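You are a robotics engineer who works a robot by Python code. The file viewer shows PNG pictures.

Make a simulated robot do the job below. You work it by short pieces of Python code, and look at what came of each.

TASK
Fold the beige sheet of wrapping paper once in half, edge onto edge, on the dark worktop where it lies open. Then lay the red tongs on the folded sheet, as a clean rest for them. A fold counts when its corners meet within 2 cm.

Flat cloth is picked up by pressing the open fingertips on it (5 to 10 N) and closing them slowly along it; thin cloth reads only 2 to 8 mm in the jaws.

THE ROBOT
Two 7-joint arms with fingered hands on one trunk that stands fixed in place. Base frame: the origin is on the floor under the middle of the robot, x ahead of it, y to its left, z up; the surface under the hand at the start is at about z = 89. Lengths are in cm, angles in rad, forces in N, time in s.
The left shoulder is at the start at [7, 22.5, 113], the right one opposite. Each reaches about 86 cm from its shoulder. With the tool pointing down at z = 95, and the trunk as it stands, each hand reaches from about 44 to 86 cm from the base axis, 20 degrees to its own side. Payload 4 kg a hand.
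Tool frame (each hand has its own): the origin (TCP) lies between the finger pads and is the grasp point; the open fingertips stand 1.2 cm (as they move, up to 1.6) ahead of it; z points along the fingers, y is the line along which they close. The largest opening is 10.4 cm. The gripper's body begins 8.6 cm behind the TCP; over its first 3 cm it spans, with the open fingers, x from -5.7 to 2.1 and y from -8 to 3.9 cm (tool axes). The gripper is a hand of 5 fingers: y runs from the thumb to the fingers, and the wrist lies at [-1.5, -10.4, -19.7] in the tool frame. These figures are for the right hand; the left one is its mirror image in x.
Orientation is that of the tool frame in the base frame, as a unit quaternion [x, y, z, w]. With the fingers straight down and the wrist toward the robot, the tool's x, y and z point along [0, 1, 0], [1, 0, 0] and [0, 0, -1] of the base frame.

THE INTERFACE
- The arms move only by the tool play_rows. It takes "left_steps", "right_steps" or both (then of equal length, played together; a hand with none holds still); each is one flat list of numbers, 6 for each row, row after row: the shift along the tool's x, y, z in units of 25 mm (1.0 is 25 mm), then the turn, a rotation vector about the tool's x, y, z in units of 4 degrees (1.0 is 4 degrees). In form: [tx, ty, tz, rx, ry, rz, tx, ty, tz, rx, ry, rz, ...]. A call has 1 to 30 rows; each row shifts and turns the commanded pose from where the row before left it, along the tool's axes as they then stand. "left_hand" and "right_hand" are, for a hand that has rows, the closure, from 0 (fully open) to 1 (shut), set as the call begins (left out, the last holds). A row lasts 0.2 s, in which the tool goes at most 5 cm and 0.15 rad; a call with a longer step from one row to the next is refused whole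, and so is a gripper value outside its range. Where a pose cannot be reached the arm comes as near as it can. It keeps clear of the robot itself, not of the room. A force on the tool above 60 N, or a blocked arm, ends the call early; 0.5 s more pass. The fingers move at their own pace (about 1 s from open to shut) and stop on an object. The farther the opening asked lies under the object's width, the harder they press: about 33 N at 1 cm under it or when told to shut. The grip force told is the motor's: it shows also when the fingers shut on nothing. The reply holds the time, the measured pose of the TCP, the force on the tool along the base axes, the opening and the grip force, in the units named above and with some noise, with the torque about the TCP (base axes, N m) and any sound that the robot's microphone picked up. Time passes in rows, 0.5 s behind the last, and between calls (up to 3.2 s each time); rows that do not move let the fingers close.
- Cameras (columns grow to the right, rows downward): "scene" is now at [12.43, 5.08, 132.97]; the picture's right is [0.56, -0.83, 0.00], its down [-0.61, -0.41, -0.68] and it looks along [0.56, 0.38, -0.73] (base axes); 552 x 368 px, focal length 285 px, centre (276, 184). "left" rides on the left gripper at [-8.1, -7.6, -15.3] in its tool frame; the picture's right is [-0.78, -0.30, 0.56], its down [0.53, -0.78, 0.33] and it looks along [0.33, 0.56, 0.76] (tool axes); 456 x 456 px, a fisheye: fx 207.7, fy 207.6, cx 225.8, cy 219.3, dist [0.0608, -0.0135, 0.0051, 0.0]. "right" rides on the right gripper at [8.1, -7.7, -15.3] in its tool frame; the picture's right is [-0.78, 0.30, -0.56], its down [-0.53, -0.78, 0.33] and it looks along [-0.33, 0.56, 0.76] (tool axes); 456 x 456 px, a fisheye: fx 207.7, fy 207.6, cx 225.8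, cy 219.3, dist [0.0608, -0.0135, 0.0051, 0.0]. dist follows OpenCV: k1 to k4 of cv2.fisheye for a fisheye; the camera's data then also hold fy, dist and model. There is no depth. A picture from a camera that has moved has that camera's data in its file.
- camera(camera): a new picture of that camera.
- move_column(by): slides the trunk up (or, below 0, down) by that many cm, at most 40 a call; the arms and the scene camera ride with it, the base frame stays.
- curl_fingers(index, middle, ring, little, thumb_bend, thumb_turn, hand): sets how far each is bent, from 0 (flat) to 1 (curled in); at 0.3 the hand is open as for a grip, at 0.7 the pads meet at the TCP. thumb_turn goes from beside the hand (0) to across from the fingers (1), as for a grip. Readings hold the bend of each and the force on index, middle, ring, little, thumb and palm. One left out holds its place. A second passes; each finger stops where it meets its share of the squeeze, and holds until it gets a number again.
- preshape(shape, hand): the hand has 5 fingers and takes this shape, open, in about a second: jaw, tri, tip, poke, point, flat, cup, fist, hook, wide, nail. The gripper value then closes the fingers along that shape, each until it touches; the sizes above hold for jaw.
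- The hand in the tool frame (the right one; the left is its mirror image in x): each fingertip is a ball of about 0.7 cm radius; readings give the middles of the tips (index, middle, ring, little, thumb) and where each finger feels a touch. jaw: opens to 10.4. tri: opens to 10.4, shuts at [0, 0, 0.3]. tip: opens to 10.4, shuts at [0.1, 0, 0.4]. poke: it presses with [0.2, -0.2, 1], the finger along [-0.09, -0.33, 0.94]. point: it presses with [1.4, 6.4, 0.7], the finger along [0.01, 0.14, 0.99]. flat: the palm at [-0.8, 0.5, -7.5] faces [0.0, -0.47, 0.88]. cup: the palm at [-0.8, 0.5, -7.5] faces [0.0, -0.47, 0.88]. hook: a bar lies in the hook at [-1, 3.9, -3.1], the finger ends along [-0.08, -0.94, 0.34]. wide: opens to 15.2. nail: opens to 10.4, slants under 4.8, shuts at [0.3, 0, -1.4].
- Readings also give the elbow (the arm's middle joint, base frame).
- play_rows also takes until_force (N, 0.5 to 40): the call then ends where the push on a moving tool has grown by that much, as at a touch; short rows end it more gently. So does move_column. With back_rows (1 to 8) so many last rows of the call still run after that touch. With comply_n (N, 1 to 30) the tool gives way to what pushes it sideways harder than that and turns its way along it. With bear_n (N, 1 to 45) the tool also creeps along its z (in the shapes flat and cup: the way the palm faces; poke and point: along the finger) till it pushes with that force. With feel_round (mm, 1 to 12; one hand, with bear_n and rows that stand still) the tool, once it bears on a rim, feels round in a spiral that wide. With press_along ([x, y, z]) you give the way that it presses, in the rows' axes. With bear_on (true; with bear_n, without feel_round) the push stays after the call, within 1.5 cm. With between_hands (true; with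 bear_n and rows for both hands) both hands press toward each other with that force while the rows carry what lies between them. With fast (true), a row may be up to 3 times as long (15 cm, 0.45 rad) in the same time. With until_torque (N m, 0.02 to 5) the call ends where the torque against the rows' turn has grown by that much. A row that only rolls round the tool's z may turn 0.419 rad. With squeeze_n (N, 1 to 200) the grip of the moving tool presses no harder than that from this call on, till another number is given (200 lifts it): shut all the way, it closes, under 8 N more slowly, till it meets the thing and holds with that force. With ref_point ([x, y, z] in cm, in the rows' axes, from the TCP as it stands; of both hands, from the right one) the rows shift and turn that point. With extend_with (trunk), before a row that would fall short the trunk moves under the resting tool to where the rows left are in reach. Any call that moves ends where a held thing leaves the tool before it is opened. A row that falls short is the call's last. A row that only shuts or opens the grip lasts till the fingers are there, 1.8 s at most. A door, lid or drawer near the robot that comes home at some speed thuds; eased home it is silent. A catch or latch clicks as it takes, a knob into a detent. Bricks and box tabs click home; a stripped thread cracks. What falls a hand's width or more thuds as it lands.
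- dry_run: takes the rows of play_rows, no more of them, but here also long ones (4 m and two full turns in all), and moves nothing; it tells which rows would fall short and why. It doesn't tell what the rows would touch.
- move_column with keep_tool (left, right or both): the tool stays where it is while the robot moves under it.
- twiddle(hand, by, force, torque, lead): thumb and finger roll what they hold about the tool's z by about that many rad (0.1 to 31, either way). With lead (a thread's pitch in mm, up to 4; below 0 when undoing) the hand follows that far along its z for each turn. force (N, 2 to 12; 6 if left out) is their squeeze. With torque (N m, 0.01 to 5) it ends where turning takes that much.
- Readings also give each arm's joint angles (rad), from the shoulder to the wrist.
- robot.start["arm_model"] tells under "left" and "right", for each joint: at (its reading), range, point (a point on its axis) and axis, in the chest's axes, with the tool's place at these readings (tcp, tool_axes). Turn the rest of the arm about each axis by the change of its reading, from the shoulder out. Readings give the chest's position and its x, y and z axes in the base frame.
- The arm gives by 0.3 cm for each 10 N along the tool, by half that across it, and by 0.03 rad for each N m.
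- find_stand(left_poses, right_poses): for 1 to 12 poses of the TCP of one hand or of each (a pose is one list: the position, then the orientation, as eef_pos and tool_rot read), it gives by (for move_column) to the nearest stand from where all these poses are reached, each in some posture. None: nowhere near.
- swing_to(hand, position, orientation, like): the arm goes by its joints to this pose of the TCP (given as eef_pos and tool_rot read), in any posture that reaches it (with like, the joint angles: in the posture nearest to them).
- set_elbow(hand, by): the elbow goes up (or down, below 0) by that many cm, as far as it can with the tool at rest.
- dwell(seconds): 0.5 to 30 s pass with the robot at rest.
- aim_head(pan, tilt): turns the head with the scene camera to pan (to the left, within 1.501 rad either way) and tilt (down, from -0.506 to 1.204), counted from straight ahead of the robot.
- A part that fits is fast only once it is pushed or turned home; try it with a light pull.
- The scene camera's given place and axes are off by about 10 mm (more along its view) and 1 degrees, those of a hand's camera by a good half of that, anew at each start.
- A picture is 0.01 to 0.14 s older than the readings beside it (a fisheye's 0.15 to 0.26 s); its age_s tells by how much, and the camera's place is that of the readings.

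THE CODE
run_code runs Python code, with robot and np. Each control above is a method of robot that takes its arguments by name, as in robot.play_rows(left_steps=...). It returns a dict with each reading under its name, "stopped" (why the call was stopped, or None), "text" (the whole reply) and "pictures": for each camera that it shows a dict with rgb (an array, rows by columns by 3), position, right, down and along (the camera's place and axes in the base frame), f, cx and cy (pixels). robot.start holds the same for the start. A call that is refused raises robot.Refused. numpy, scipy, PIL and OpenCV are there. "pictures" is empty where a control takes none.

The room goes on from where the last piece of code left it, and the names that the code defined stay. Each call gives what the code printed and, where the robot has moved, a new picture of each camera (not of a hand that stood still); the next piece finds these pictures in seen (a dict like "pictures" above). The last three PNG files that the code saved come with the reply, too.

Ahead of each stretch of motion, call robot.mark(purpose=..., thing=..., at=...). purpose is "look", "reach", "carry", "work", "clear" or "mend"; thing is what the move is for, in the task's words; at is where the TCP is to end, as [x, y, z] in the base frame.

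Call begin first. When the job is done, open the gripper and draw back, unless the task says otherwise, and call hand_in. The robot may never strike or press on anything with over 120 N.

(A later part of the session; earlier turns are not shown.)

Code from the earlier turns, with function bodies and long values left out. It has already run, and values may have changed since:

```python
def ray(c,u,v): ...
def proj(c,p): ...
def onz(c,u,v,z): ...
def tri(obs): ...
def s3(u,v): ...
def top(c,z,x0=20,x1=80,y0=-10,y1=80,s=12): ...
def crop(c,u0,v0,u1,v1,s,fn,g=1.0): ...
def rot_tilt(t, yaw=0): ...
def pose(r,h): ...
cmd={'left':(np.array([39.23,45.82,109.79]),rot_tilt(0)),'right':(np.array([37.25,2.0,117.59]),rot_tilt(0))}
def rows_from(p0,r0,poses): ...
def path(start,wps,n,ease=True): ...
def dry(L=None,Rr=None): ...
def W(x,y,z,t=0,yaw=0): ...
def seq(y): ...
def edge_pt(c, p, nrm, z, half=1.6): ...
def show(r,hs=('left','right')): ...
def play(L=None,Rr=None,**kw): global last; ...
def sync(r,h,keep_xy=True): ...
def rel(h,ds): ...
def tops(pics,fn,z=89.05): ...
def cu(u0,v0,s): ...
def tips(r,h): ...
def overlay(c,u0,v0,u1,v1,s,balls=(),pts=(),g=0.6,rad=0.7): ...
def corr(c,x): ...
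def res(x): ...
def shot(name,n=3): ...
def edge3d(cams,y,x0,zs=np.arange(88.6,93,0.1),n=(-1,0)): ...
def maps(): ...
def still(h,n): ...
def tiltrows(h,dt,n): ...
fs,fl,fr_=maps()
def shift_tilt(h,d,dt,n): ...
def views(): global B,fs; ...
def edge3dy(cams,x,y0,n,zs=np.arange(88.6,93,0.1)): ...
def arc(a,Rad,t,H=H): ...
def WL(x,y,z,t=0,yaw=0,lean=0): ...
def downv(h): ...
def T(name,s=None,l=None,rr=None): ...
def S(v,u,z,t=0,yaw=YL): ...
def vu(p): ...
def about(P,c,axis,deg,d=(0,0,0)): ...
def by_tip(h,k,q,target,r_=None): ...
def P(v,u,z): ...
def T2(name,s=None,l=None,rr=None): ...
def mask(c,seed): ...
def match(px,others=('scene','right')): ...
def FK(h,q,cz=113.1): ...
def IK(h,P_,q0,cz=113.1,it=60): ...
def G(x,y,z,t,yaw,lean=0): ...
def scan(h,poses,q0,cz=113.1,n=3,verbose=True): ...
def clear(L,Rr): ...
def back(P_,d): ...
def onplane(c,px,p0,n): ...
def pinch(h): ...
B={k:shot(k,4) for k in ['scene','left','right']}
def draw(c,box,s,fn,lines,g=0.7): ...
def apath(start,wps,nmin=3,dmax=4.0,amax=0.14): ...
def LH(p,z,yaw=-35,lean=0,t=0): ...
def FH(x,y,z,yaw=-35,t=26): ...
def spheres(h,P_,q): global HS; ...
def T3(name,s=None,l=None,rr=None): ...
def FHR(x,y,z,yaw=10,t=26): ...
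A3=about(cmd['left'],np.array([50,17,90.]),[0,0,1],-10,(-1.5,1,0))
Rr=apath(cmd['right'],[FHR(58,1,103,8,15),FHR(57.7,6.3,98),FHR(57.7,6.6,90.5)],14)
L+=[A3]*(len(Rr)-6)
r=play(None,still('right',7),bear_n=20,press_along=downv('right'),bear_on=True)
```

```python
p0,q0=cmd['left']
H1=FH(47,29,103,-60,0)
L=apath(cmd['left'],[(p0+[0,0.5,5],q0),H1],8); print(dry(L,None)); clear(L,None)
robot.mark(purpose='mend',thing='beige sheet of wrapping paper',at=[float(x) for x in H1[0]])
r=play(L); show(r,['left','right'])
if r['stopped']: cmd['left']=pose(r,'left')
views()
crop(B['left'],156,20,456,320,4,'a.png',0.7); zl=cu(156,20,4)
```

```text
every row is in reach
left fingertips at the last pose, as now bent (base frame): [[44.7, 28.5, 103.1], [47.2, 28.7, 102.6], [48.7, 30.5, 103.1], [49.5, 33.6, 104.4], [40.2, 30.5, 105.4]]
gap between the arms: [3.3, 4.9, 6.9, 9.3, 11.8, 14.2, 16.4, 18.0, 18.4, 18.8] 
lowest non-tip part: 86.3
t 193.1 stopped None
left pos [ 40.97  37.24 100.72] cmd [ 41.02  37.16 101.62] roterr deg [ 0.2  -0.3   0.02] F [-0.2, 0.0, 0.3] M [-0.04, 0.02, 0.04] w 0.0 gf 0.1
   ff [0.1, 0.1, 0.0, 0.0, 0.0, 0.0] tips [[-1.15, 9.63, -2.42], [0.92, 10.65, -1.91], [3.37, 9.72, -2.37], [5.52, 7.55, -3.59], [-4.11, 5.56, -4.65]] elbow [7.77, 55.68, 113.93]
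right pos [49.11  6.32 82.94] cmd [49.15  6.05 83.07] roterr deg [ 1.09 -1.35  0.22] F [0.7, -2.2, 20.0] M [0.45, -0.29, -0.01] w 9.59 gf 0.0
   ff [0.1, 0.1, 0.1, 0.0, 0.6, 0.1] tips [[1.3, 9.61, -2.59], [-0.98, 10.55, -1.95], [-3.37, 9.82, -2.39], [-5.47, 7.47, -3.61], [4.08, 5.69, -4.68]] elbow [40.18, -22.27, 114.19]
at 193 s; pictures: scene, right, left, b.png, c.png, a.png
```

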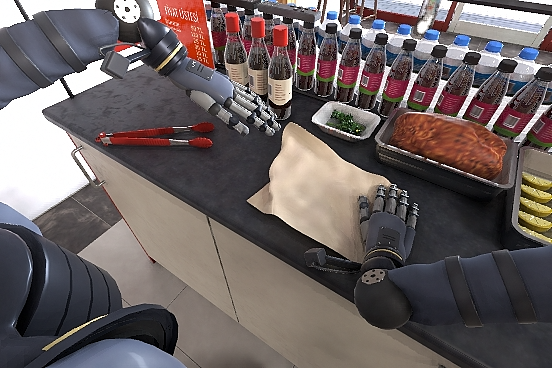

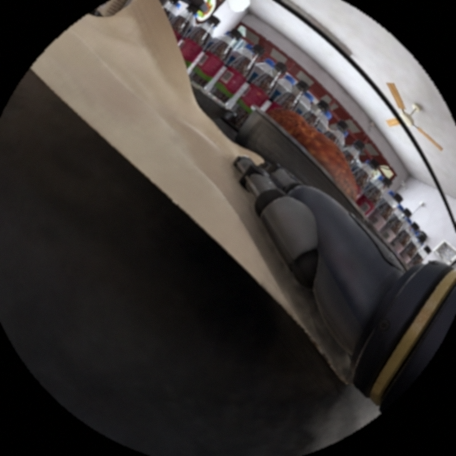

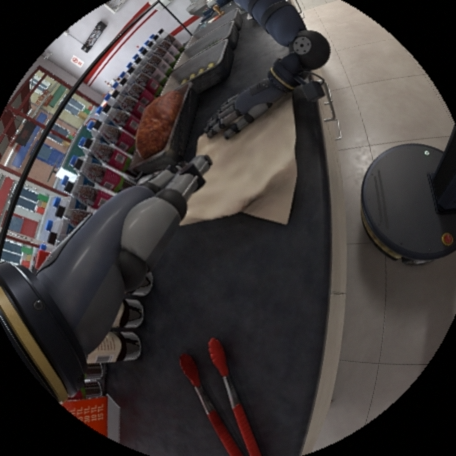

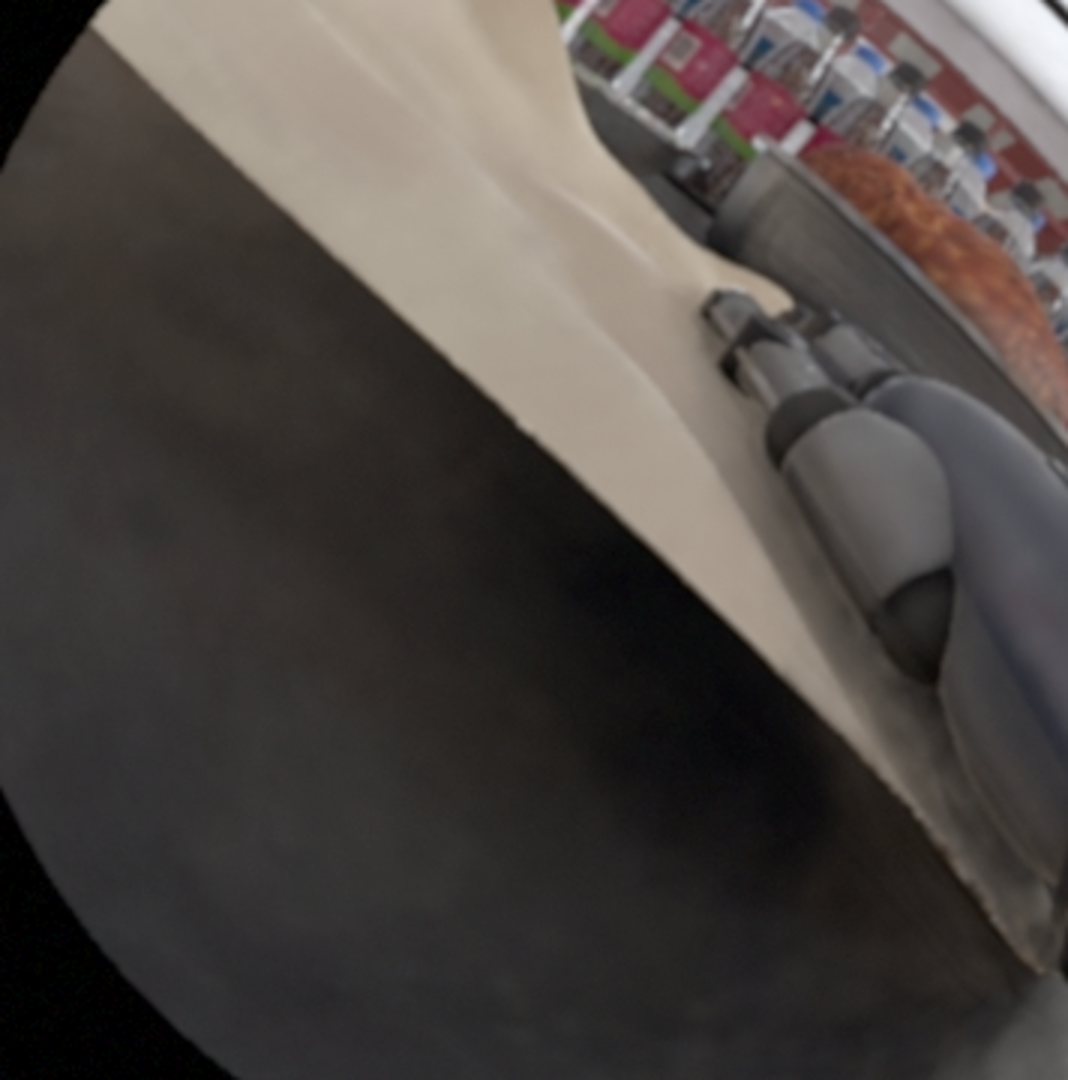

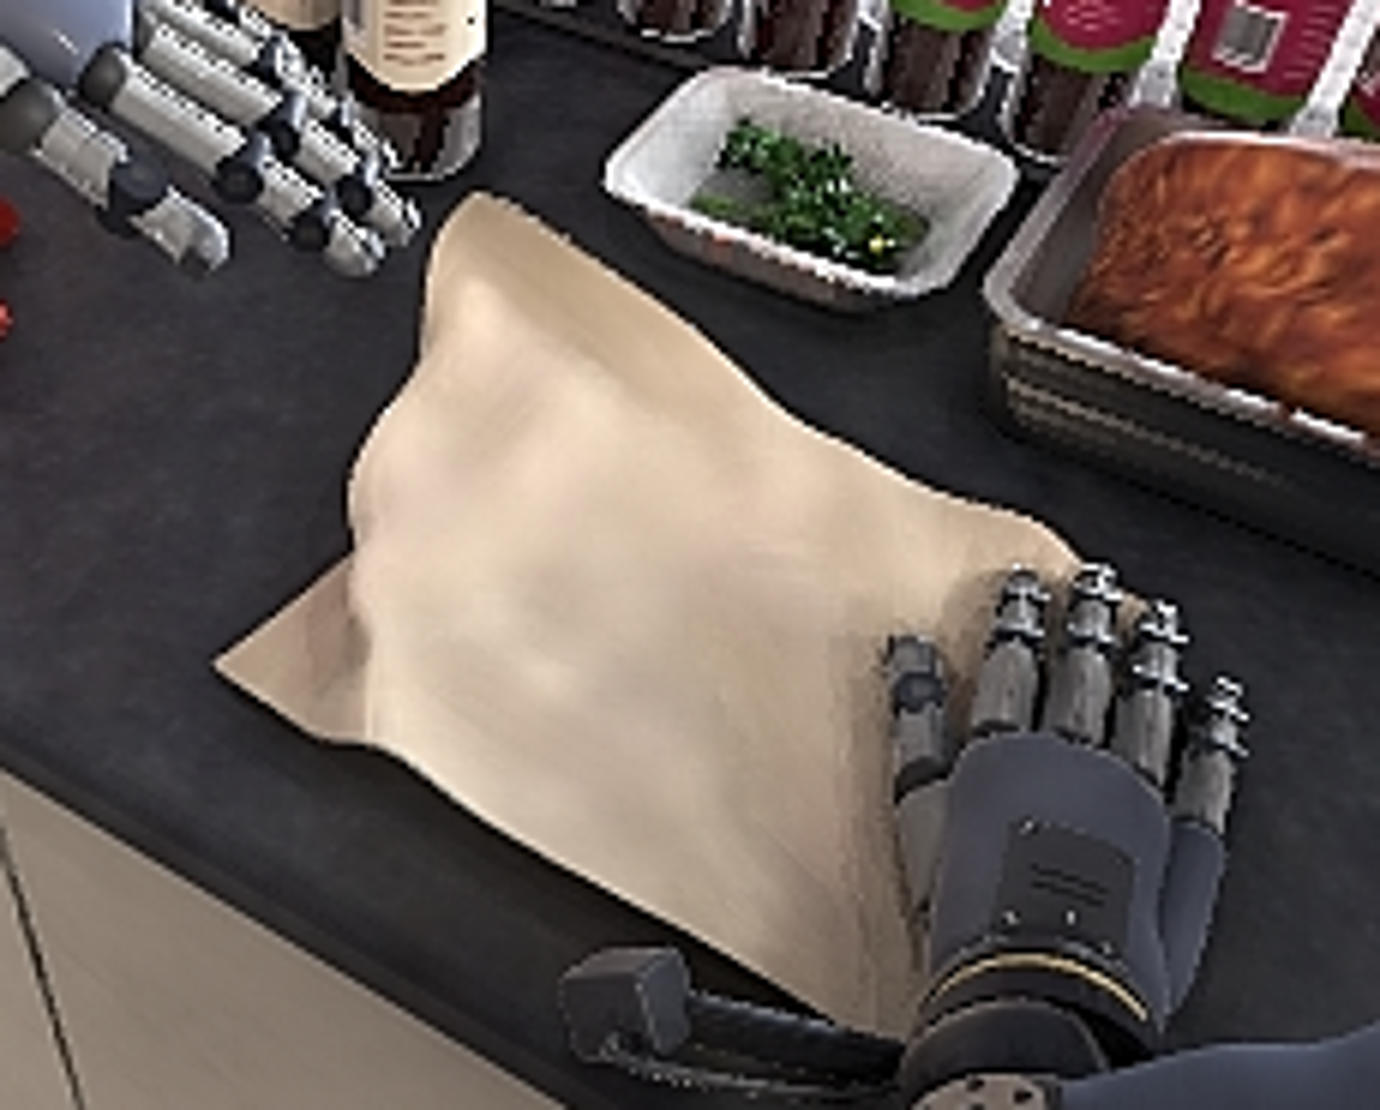

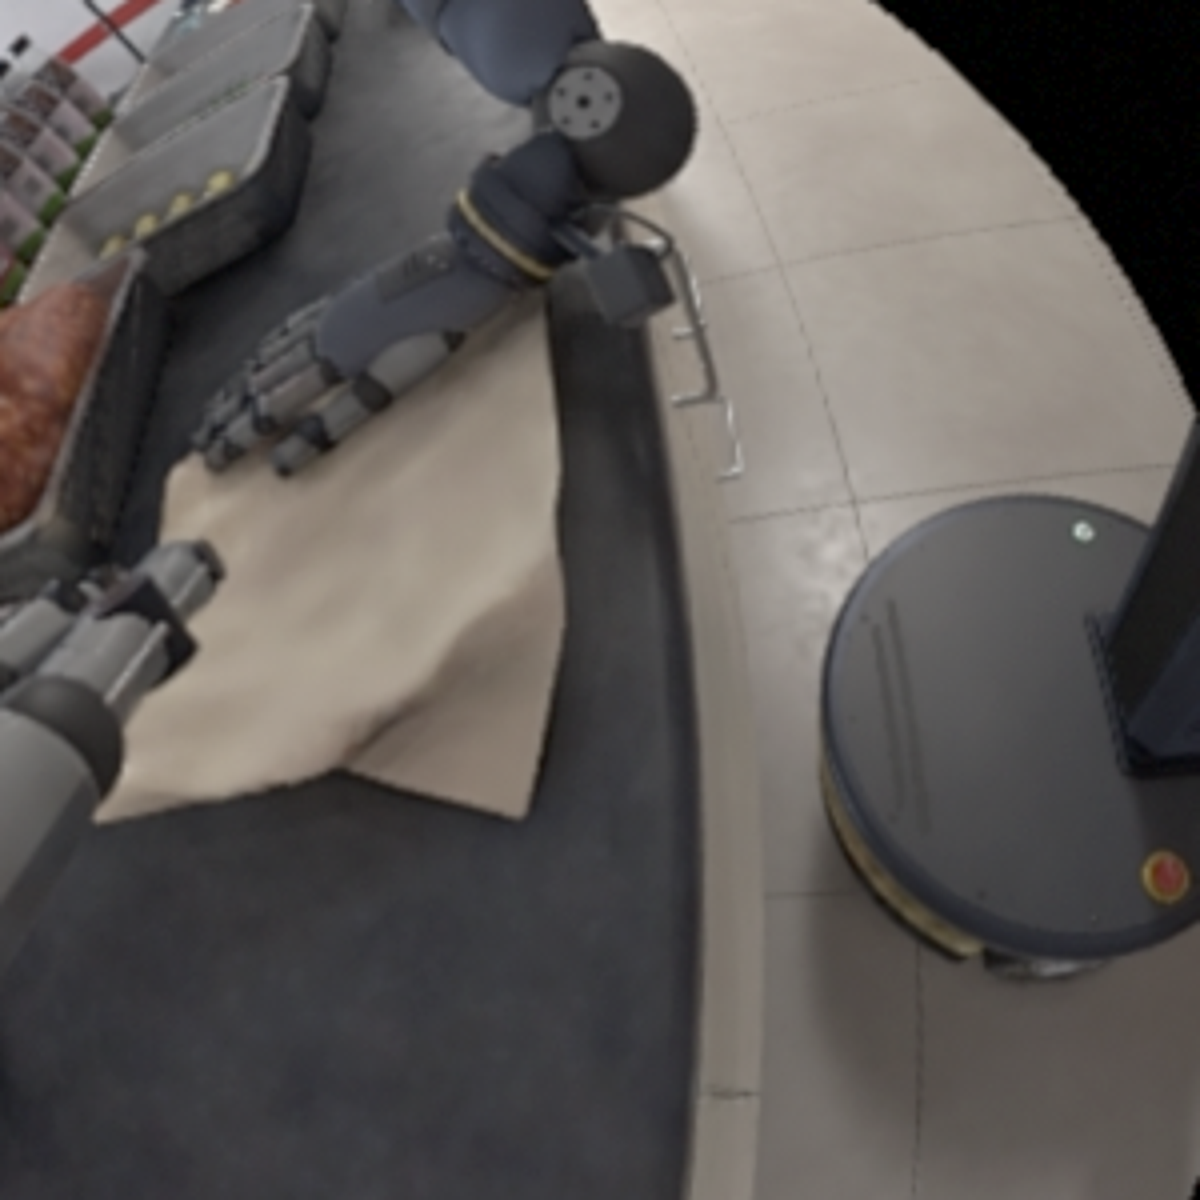

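```python
NL=T3('NL',(214,664),(525,820)); FL=T3('FL',(478,192),(95,823)); T3('near kink',(322,740),(565,622)); T3('near ridge',(375,745),(558,535)); T3('left crest',(350,490),(330,770))
print(onz(B['left'],*zl(340,770),89.3),onz(B['scene'],*fs(350,552),89.3))
NR=T3('NR',None,(548,285),(1045,972)); T3('FR?',(1150,600),(205,450)); T3('far bump',(1030,515),(168,475))
```

```text
NL [38.8 30.4 89. ] err 0.3
FL [55.3 31.3 95.9] err 12.2
near kink [36.7 24.4 91.4] err 0.4
near ridge [36.3 22.2 93.3] err 0.4
left crest [45.  29.2 92.4] err 2.0
[46.29 28.04 89.3 ] [45.4  29.37 89.3 ]
NR [37.   4.3 89.9] err 0.4
FR? [59.9  4.9 87.8] err 1.4
far bump [58.8  9.6 90.8] err 0.2
at 193 s; pictures: none, as the robot has not moved
```

```python
D0=FH(40.2,27.6,95,-72,8); D1=FH(40.2,27.6,90.0,-72,8); D2=FH(37.6,33.2,90.0,-72,8)
L=apath(cmd['left'],[D0,D1],8); print(dry(L+[D2],None)); clear(L,None)
robot.mark(purpose='mend',thing='beige sheet of wrapping paper',at=[float(x) for x in D2[0]])
r=play(L); show(r,['left'])
r=play(still('left',3)+path(D1,[D2],8,ease=False),bear_n=8,press_along=downv('left')); show(r,['left','right'])
print(np.round(tips(r,'left'),1))
cmd['left']=(pose(r,'left')[0],cmd['left'][1])
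views()
```

```text
every row is in reach
left fingertips at the last pose, as now bent (base frame): [[35.2, 33.3, 90.0], [37.6, 33.0, 89.7], [39.6, 34.5, 90.1], [40.9, 37.5, 91.0], [31.1, 36.5, 91.8]]
gap between the arms: [17.8, 16.4, 15.0, 13.7, 12.9, 12.7, 12.8, 13.0] 
lowest non-tip part: 86.3
t 195.6 stopped None
left pos [36.19 36.61 86.33] cmd [36.13 36.55 87.23] roterr deg [ 0.28 -0.42  0.15] F [-0.4, -0.5, -0.1] M [-0.01, 0.0, 0.02] w 0.0 gf 0.2
   ff [0.1, 0.0, 0.1, 0.0, 0.0, 0.0] tips [[-1.15, 9.63, -2.42], [1.04, 10.6, -2.01], [3.37, 9.72, -2.37], [5.52, 7.55, -3.59], [-4.11, 5.56, -4.65]] elbow [4.61, 55.51, 113.08]
t 198.4 stopped None
left pos [33.73 41.9  85.57] cmd [33.53 42.15 87.23] roterr deg [-0.9  -0.97 -0.07] F [3.4, -5.8, 7.0] M [-0.54, -0.22, -0.01] w 0.0 gf 0.1
   ff [1.2, 1.6, 0.3, 0.0, 0.1, 0.0] tips [[-1.17, 9.72, -2.43], [1.06, 10.76, -2.19], [3.18, 9.87, -2.36], [5.52, 7.55, -3.59], [-4.11, 5.56, -4.65]] elbow [1.52, 55.12, 113.58]
right pos [49.08  6.34 82.95] cmd [49.15  6.05 83.07] roterr deg [ 0.95 -1.34  0.1 ] F [-0.1, 2.6, 20.8] M [0.3, -0.34, -0.07] w 0.0 gf 0.0
   ff [0.0, 0.2, 0.1, 0.0, 0.6, 0.1] tips [[1.16, 9.59, -2.45], [-0.95, 10.6, -1.96], [-3.21, 9.8, -2.41], [-5.47, 7.47, -3.61], [3.99, 5.69, -4.69]] elbow [39.76, -21.89, 114.22]
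[[35.4 32.8 89.5]
 [37.9 32.4 89.5]
 [39.6 34.  89.5]
 [41.1 37.  90.4]
 [31.2 36.1 91. ]]
at 198 s; pictures: scene, right, left, a.png, b.png, c.png
```

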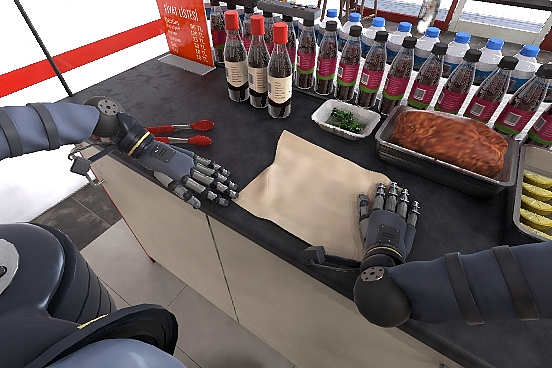

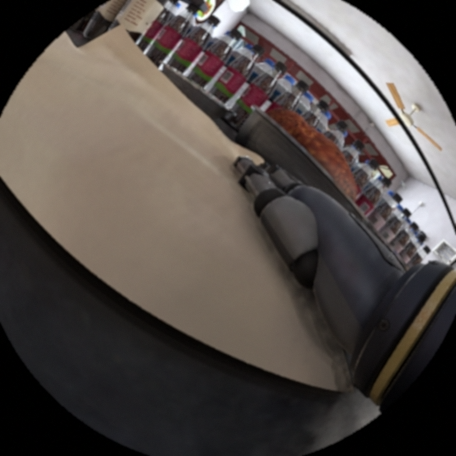

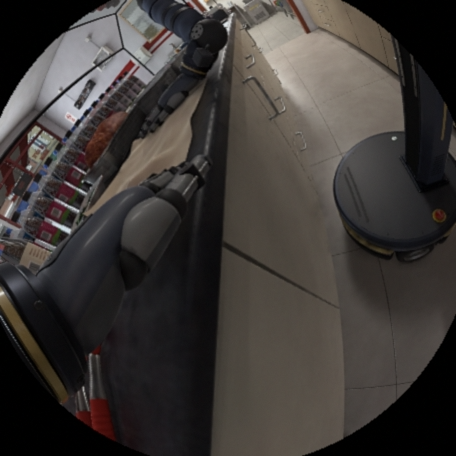

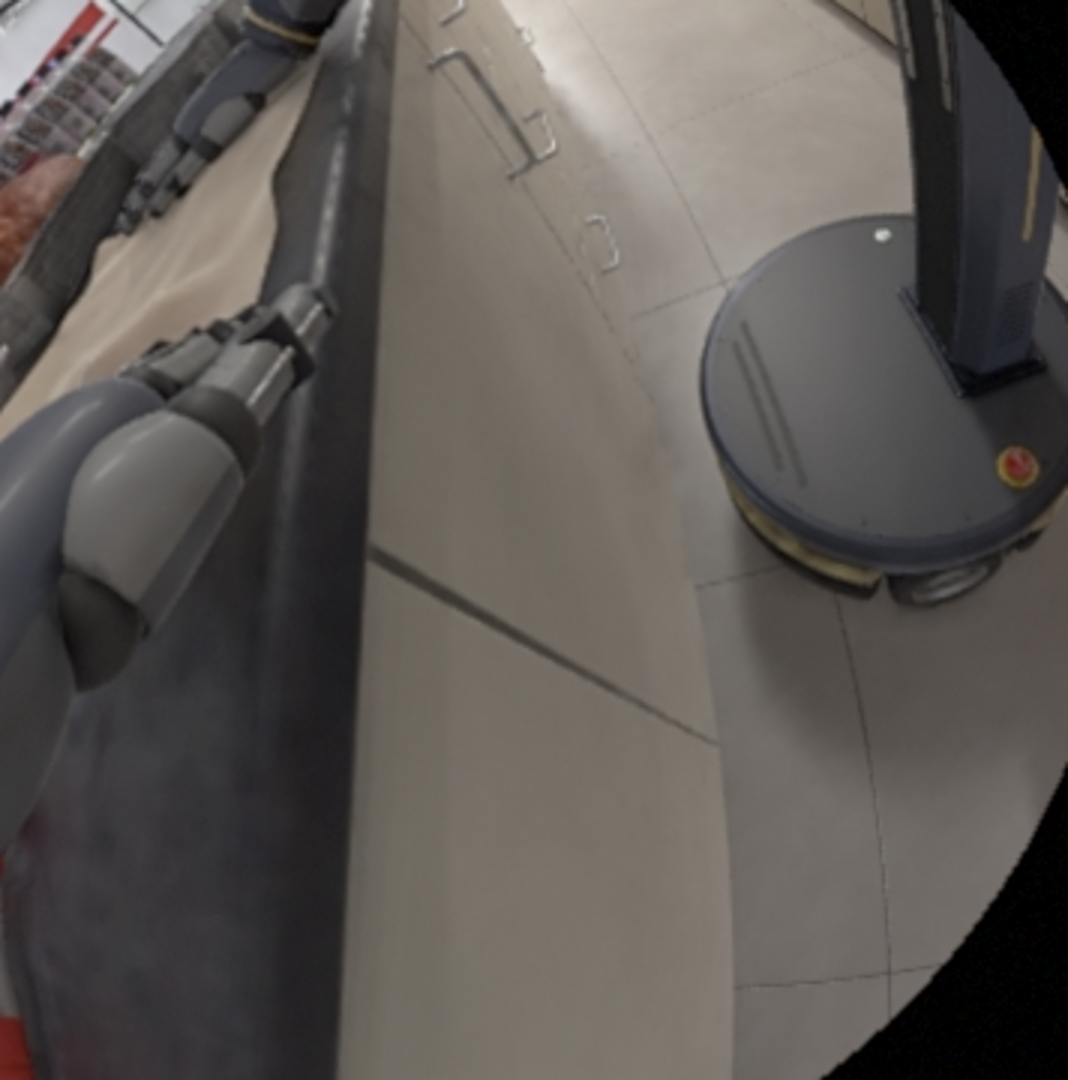

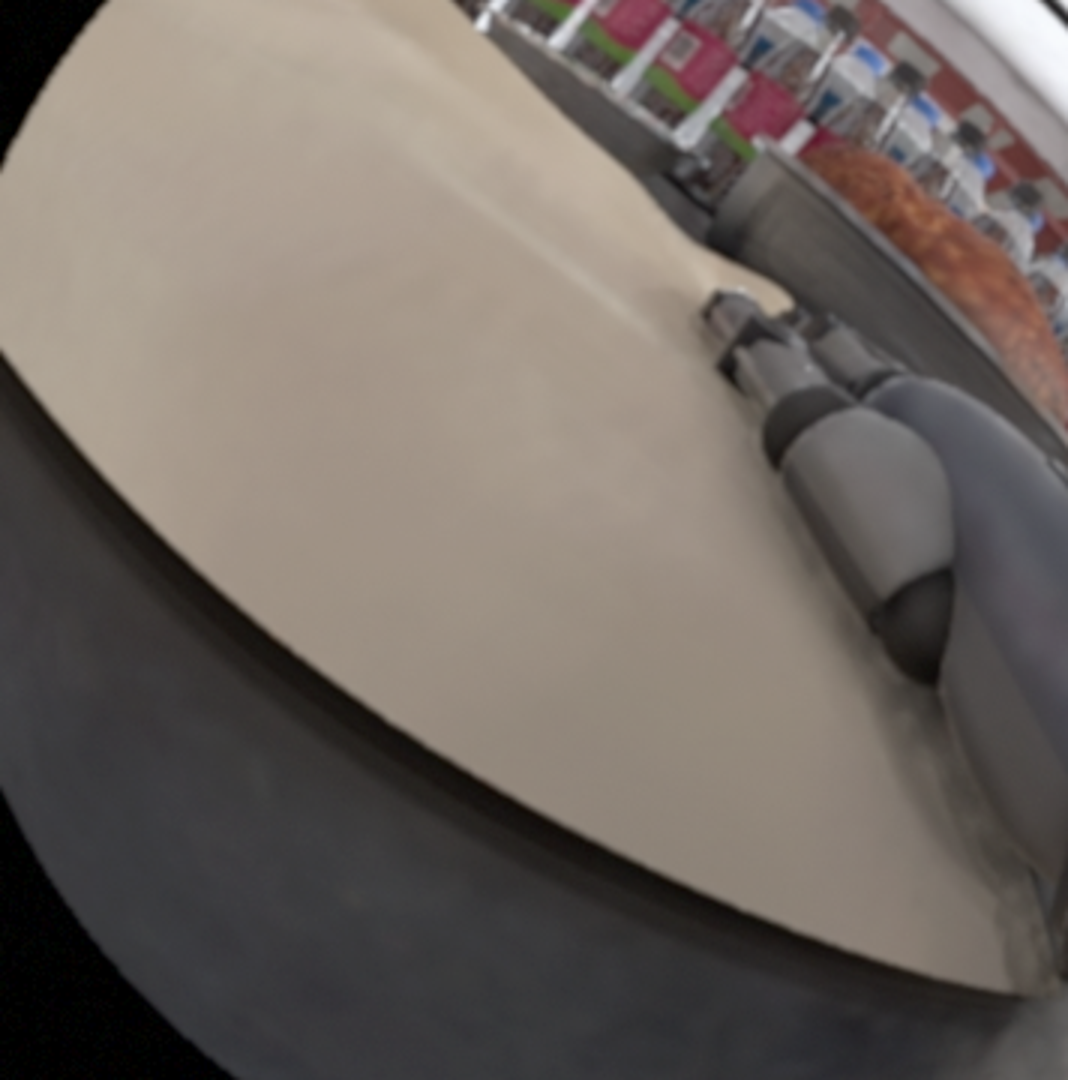

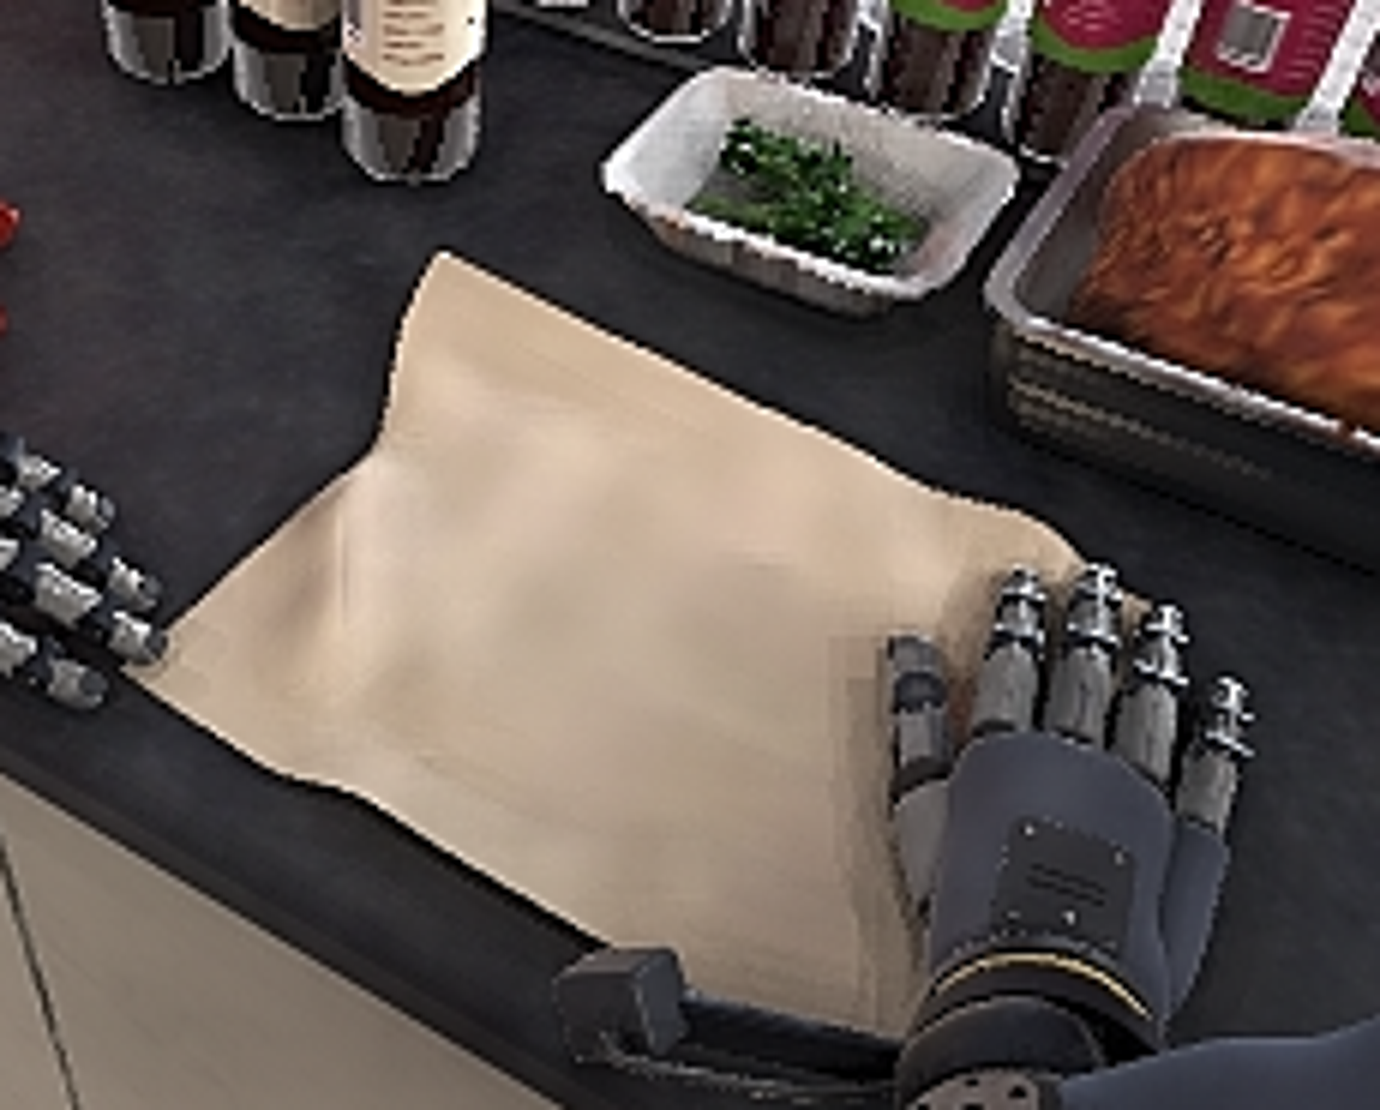

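```python
p0,q0=cmd['left']
E1=FH(43.5,24.5,90.0,-55,25)
L=apath(cmd['left'],[(p0+[0.3,-0.5,3],q0),FH(43.5,24.5,94,-55,24),E1],8); print(dry(L,None)); clear(L,None)
robot.mark(purpose='mend',thing='beige sheet of wrapping paper',at=[float(x) for x in E1[0]])
r=play(L); show(r,['left'])
if r['stopped']:
    cmd['left']=pose(r,'left'); r=play(apath(cmd['left'],[FH(43.5,24.5,94,-55,24),E1],6))
r=play(still('left',8),bear_n=20,press_along=downv('left')); show(r,['left','right'])
print(np.round(tips(r,'left'),1))
cmd['left']=(pose(r,'left')[0],cmd['left'][1])
views()
```

```text
every row is in reach
left fingertips at the last pose, as now bent (base frame): [[41.0, 24.4, 90.2], [43.5, 24.6, 90.7], [44.6, 26.7, 90.4], [45.1, 30.1, 90.6], [36.0, 26.4, 90.8]]
gap between the arms: [17.4, 16.7, 14.9, 12.7, 11.2, 10.3, 10.3, 10.6] 
lowest non-tip part: 86.3
t 200.6 stopped None
left pos [37.49 31.17 84.21] cmd [37.7  30.86 84.5 ] roterr deg [ 0.34 -0.57  0.2 ] F [0.2, 1.0, 1.7] M [-0.09, -0.14, 0.1] w 0.0 gf 0.0
   ff [0.0, 0.0, 0.0, 0.1, 0.0, 0.0] tips [[-1.15, 9.31, -2.03], [1.11, 10.63, -2.06], [3.36, 9.77, -2.46], [5.66, 7.69, -3.81], [-4.11, 5.56, -4.65]] elbow [2.87, 55.21, 112.28]
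t 202.9 stopped None
left pos [37.58 31.08 82.98] cmd [37.7  30.86 84.5 ] roterr deg [-1.   -1.31 -0.1 ] F [-1.0, 1.0, 17.0] M [-0.8, -0.53, -0.13] w 0.0 gf 0.0
   ff [0.1, 0.4, 0.1, 0.0, 6.2, 0.0] tips [[-1.19, 9.84, -2.57], [1.1, 10.75, -2.08], [3.33, 9.86, -2.5], [5.48, 7.64, -3.71], [-4.09, 5.7, -4.78]] elbow [3.39, 55.54, 112.08]
right pos [49.07  6.37 82.94] cmd [49.15  6.05 83.07] roterr deg [ 0.84 -1.51 -0.1 ] F [1.6, 2.1, 18.4] M [0.21, -0.3, -0.18] w 9.6 gf 0.0
   ff [0.0, 0.3, 0.0, 0.0, 0.6, 0.0] tips [[1.16, 9.59, -2.45], [-1.1, 10.53, -1.87], [-3.32, 9.84, -2.36], [-5.47, 7.47, -3.61], [3.46, 5.97, -4.82]] elbow [40.03, -21.59, 113.83]
[[40.9 24.1 89.7]
 [43.4 24.6 89.7]
 [44.7 26.6 89.7]
 [45.  29.9 89.8]
 [35.9 26.3 89.8]]
at 204 s; pictures: scene, left, a.png, b.png, c.png
```

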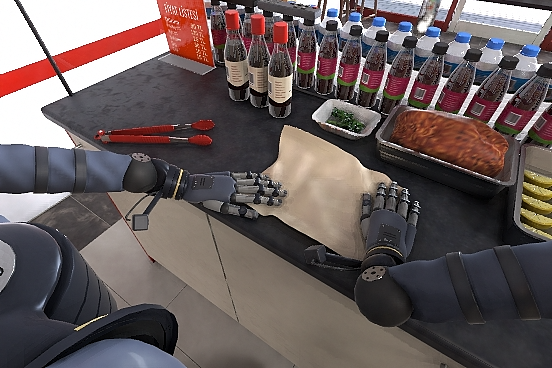

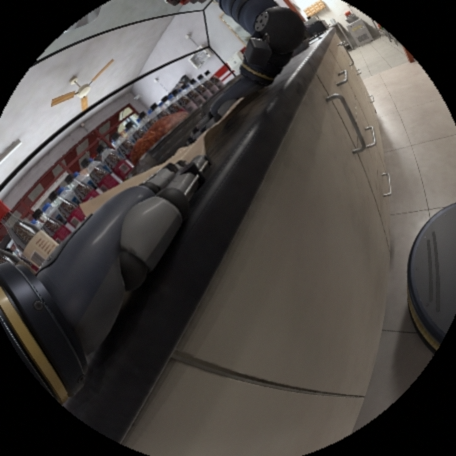

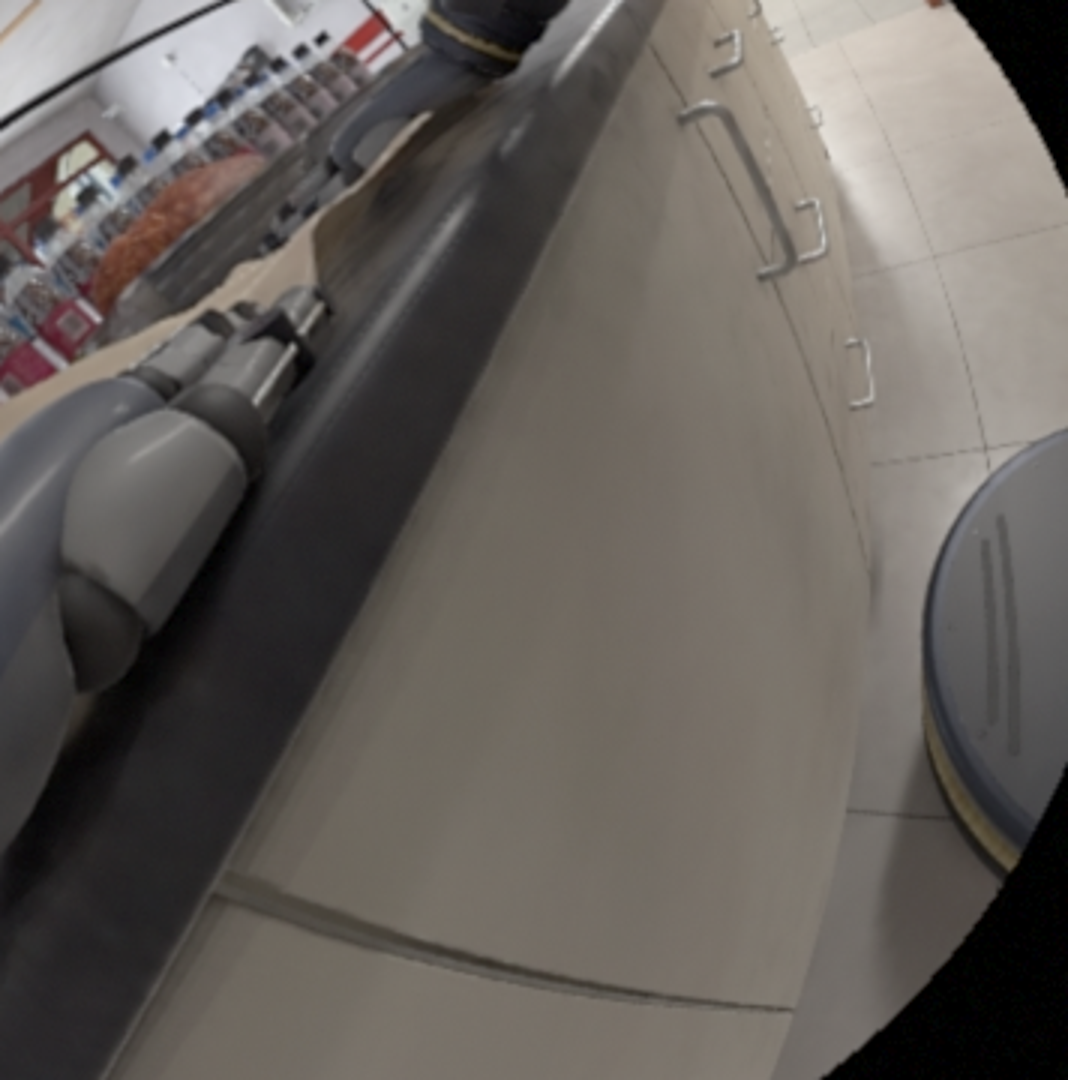

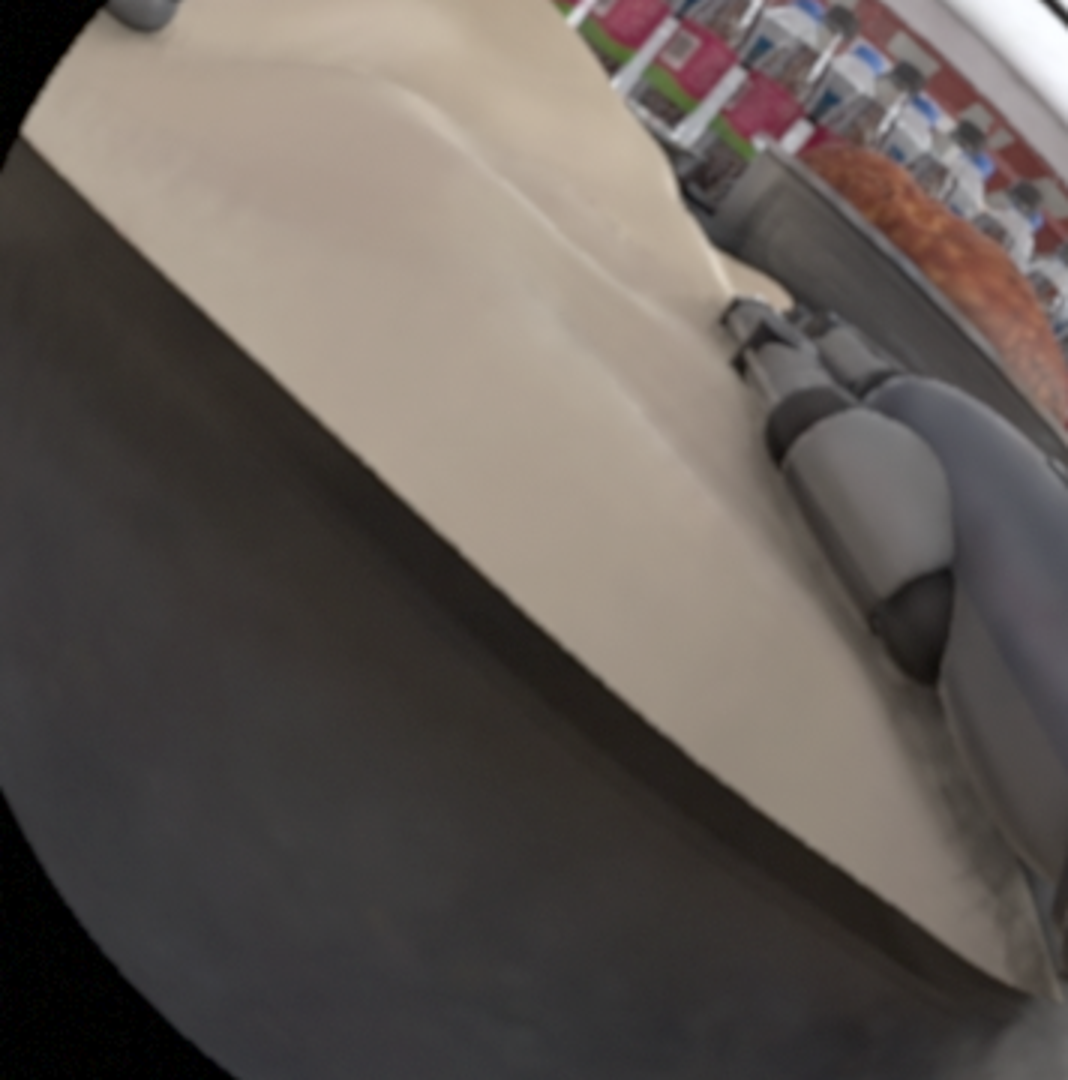

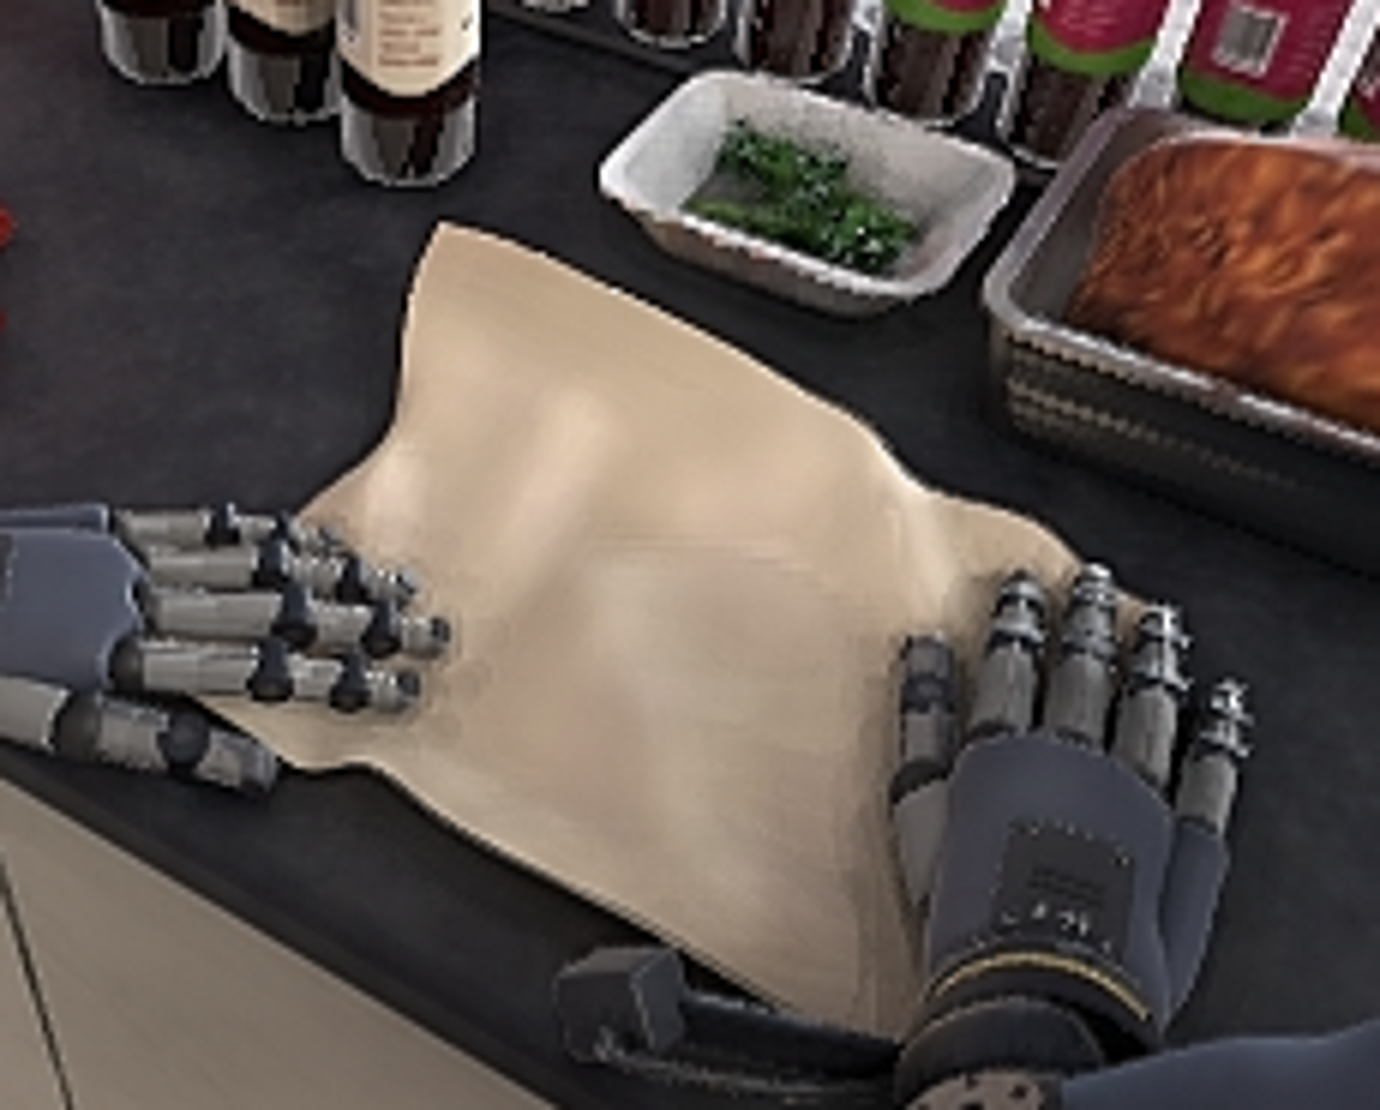

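```python
p0,q0=cmd['left']
E1=FH(57.5,17.8,90.0,-35,25); E2=FH(58.8,31,90.0,-35,25)
L=apath(cmd['left'],[(p0+[0.5,0,3.5],q0),FH(53,20,97,-40,22),FH(57.5,17.8,95,-35,25),E1],10); print(dry(L+[E2],None)); clear(L,None)
robot.mark(purpose='mend',thing='beige sheet of wrapping paper',at=[float(x) for x in E2[0]])
```

```text
every row is in reach
left fingertips at the last pose, as now bent (base frame): [[56.8, 29.6, 89.9], [59.0, 30.9, 89.9], [59.5, 33.2, 89.9], [58.6, 36.5, 90.0], [51.3, 30.0, 90.1]]
gap between the arms: [10.8, 10.6, 10.2, 9.7, 10.1, 8.9, 7.6, 5.8, 4.3, 3.6] 
lowest non-tip part: 76.5
at 204 s; pictures: scene
```

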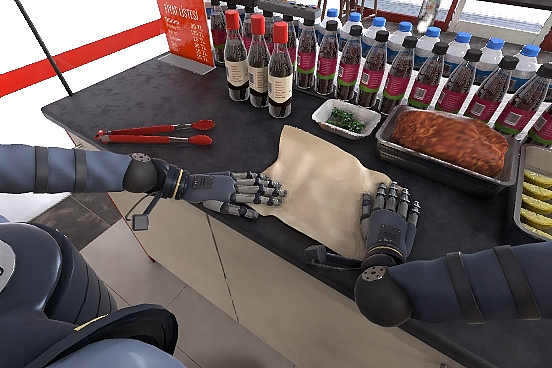

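```python
ql=r['left_joint angles']; print(ql)
for a in L+path(E1,[E2],3):
    ql,el,ml,pts=IK('left',a,ql,r['chest position'][2],it=12); print(np.round(ql,2),np.round(pts[3]),np.round(pts[5]),round(el,2))
```

```text
[1.513, 1.724, -2.115, 2.049, -0.293, 0.492, 1.292]
[ 1.47  1.76 -1.99  2.09 -0.45  0.51  1.49] [  3.  55. 113.] [29. 47. 98.] 0.0
[ 1.46  1.77 -1.91  2.11 -0.52  0.53  1.61] [  2.  55. 113.] [ 29.  46. 100.] 0.0
[ 1.43  1.76 -1.82  2.15 -0.62  0.49  1.79] [  3.  55. 113.] [ 30.  45. 102.] 0.0
[ 1.34  1.72 -1.67  2.21 -0.89  0.39  2.16] [  4.  55. 113.] [ 31.  43. 104.] 0.0
[ 1.23  1.63 -1.5   2.26 -1.42  0.33  2.8 ] [  7.  56. 113.] [ 32.  39. 106.] 0.01
[ 1.16  1.53 -1.39  2.26 -1.86  0.37  3.  ] [ 10.  55. 112.] [ 34.  36. 106.] 6.87
[ 0.64  1.37 -0.85  2.22 -2.14  0.47  3.  ] [ 13.  55. 107.] [ 36.  34. 105.] 12.26
[ 0.07  0.66  0.03  2.19 -2.14  1.06  2.95] [11. 43. 87.] [ 36.  33. 102.] 0.04
[ 0.05  0.4   0.15  2.16 -2.2   1.23  2.73] [10. 36. 83.] [ 36.  33. 100.] 0.0
[ 0.02  0.35  0.17  2.13 -2.21  1.21  2.66] [ 9. 34. 82.] [36. 33. 98.] 0.0
[ 0.02  0.41  0.24  2.07 -2.1   1.21  2.59] [ 9. 36. 83.] [37. 37. 98.] 0.0
[ 0.02  0.49  0.34  1.95 -1.95  1.22  2.48] [10. 39. 84.] [37. 43. 98.] 0.0
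[ 0.04  0.54  0.39  1.86 -1.86  1.24  2.4 ] [10. 40. 85.] [37. 46. 98.] 0.0
at 204 s; pictures: none, as the robot has not moved
```

```python
cz=r['chest position'][2]
Up=FH(46,24,100,-52,20)
L=apath(cmd['left'],[(p0+[0.3,0,3.5],q0),Up],5); ql=r['left_joint angles']
for a in L: ql,el,ml,pts=IK('left',a,ql,cz,it=12)
print(np.round(ql,2),el, dry(L,None))
Tg=FH(56.5,19,100,-35,20)
qt,el,ml,pts=IK('left',Tg,[0.95,1.35,-1.0,2.1,1.8,-0.5,-0.3],cz,it=80); print(np.round(qt,2),el,np.round(pts[3]))
tp=np.array(r['left_fingertips'])
for s in np.linspace(0,1,9):
    q=ql+(qt-ql)*s; p,Rm,pts,_=FK('left',q,cz); w=p+tp@Rm.T; cam=p+Rm@[-8.1,-7.6,-15.3]
    print(round(s,2),np.round(w[1],1),'min z',round(w[:,2].min(),1),'cam',np.round(cam,1),'elbow',np.round(pts[3]))
```

```text
[ 1.38  1.8  -1.51  2.21 -0.89  0.64  2.25] 0.0007445530270391663 every row is in reach
left fingertips at the last pose, as now bent (base frame): [[43.7, 23.2, 99.9], [46.2, 23.7, 99.8], [47.3, 25.9, 99.9], [47.4, 29.2, 100.2], [38.6, 25.1, 100.6]]
[ 1.    1.43 -1.07  2.25  1.19 -0.61  0.34] 0.0013069668829435376 [ 13.  55. 110.]
0.0 [ 46.3  23.7 100.9] min z 100.9 cam [ 25.6  35.2 107. ] elbow [  2.  55. 114.]
0.12 [ 48.   21.3 106.5] min z 105.9 cam [ 26.9  33.6 107.7] elbow [  3.  55. 114.]
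0.25 [ 50.1  20.6 111.1] min z 109.4 cam [ 28.6  31.8 108.3] elbow [  5.  55. 114.]
0.38 [ 52.6  21.1 113.9] min z 111.6 cam [ 30.5  30.  108.8] elbow [  6.  56. 114.]
0.5 [ 55.2  22.1 114.7] min z 112.3 cam [ 32.3  28.4 109. ] elbow [  8.  56. 113.]
0.62 [ 57.5  22.8 113.4] min z 111.3 cam [ 33.9  27.  108.9] elbow [  9.  55. 113.]
0.75 [ 59.   22.8 110.1] min z 108.8 cam [ 34.8  25.7 108.4] elbow [ 10.  55. 112.]
0.88 [ 58.9  21.4 105.7] min z 105.3 cam [ 34.8  24.6 107.6] elbow [ 12.  55. 111.]
1.0 [ 56.8  18.8 100.9] min z 100.9 cam [ 33.7  23.7 107. ] elbow [ 13.  55. 110.]
at 204 s; pictures: scene
```

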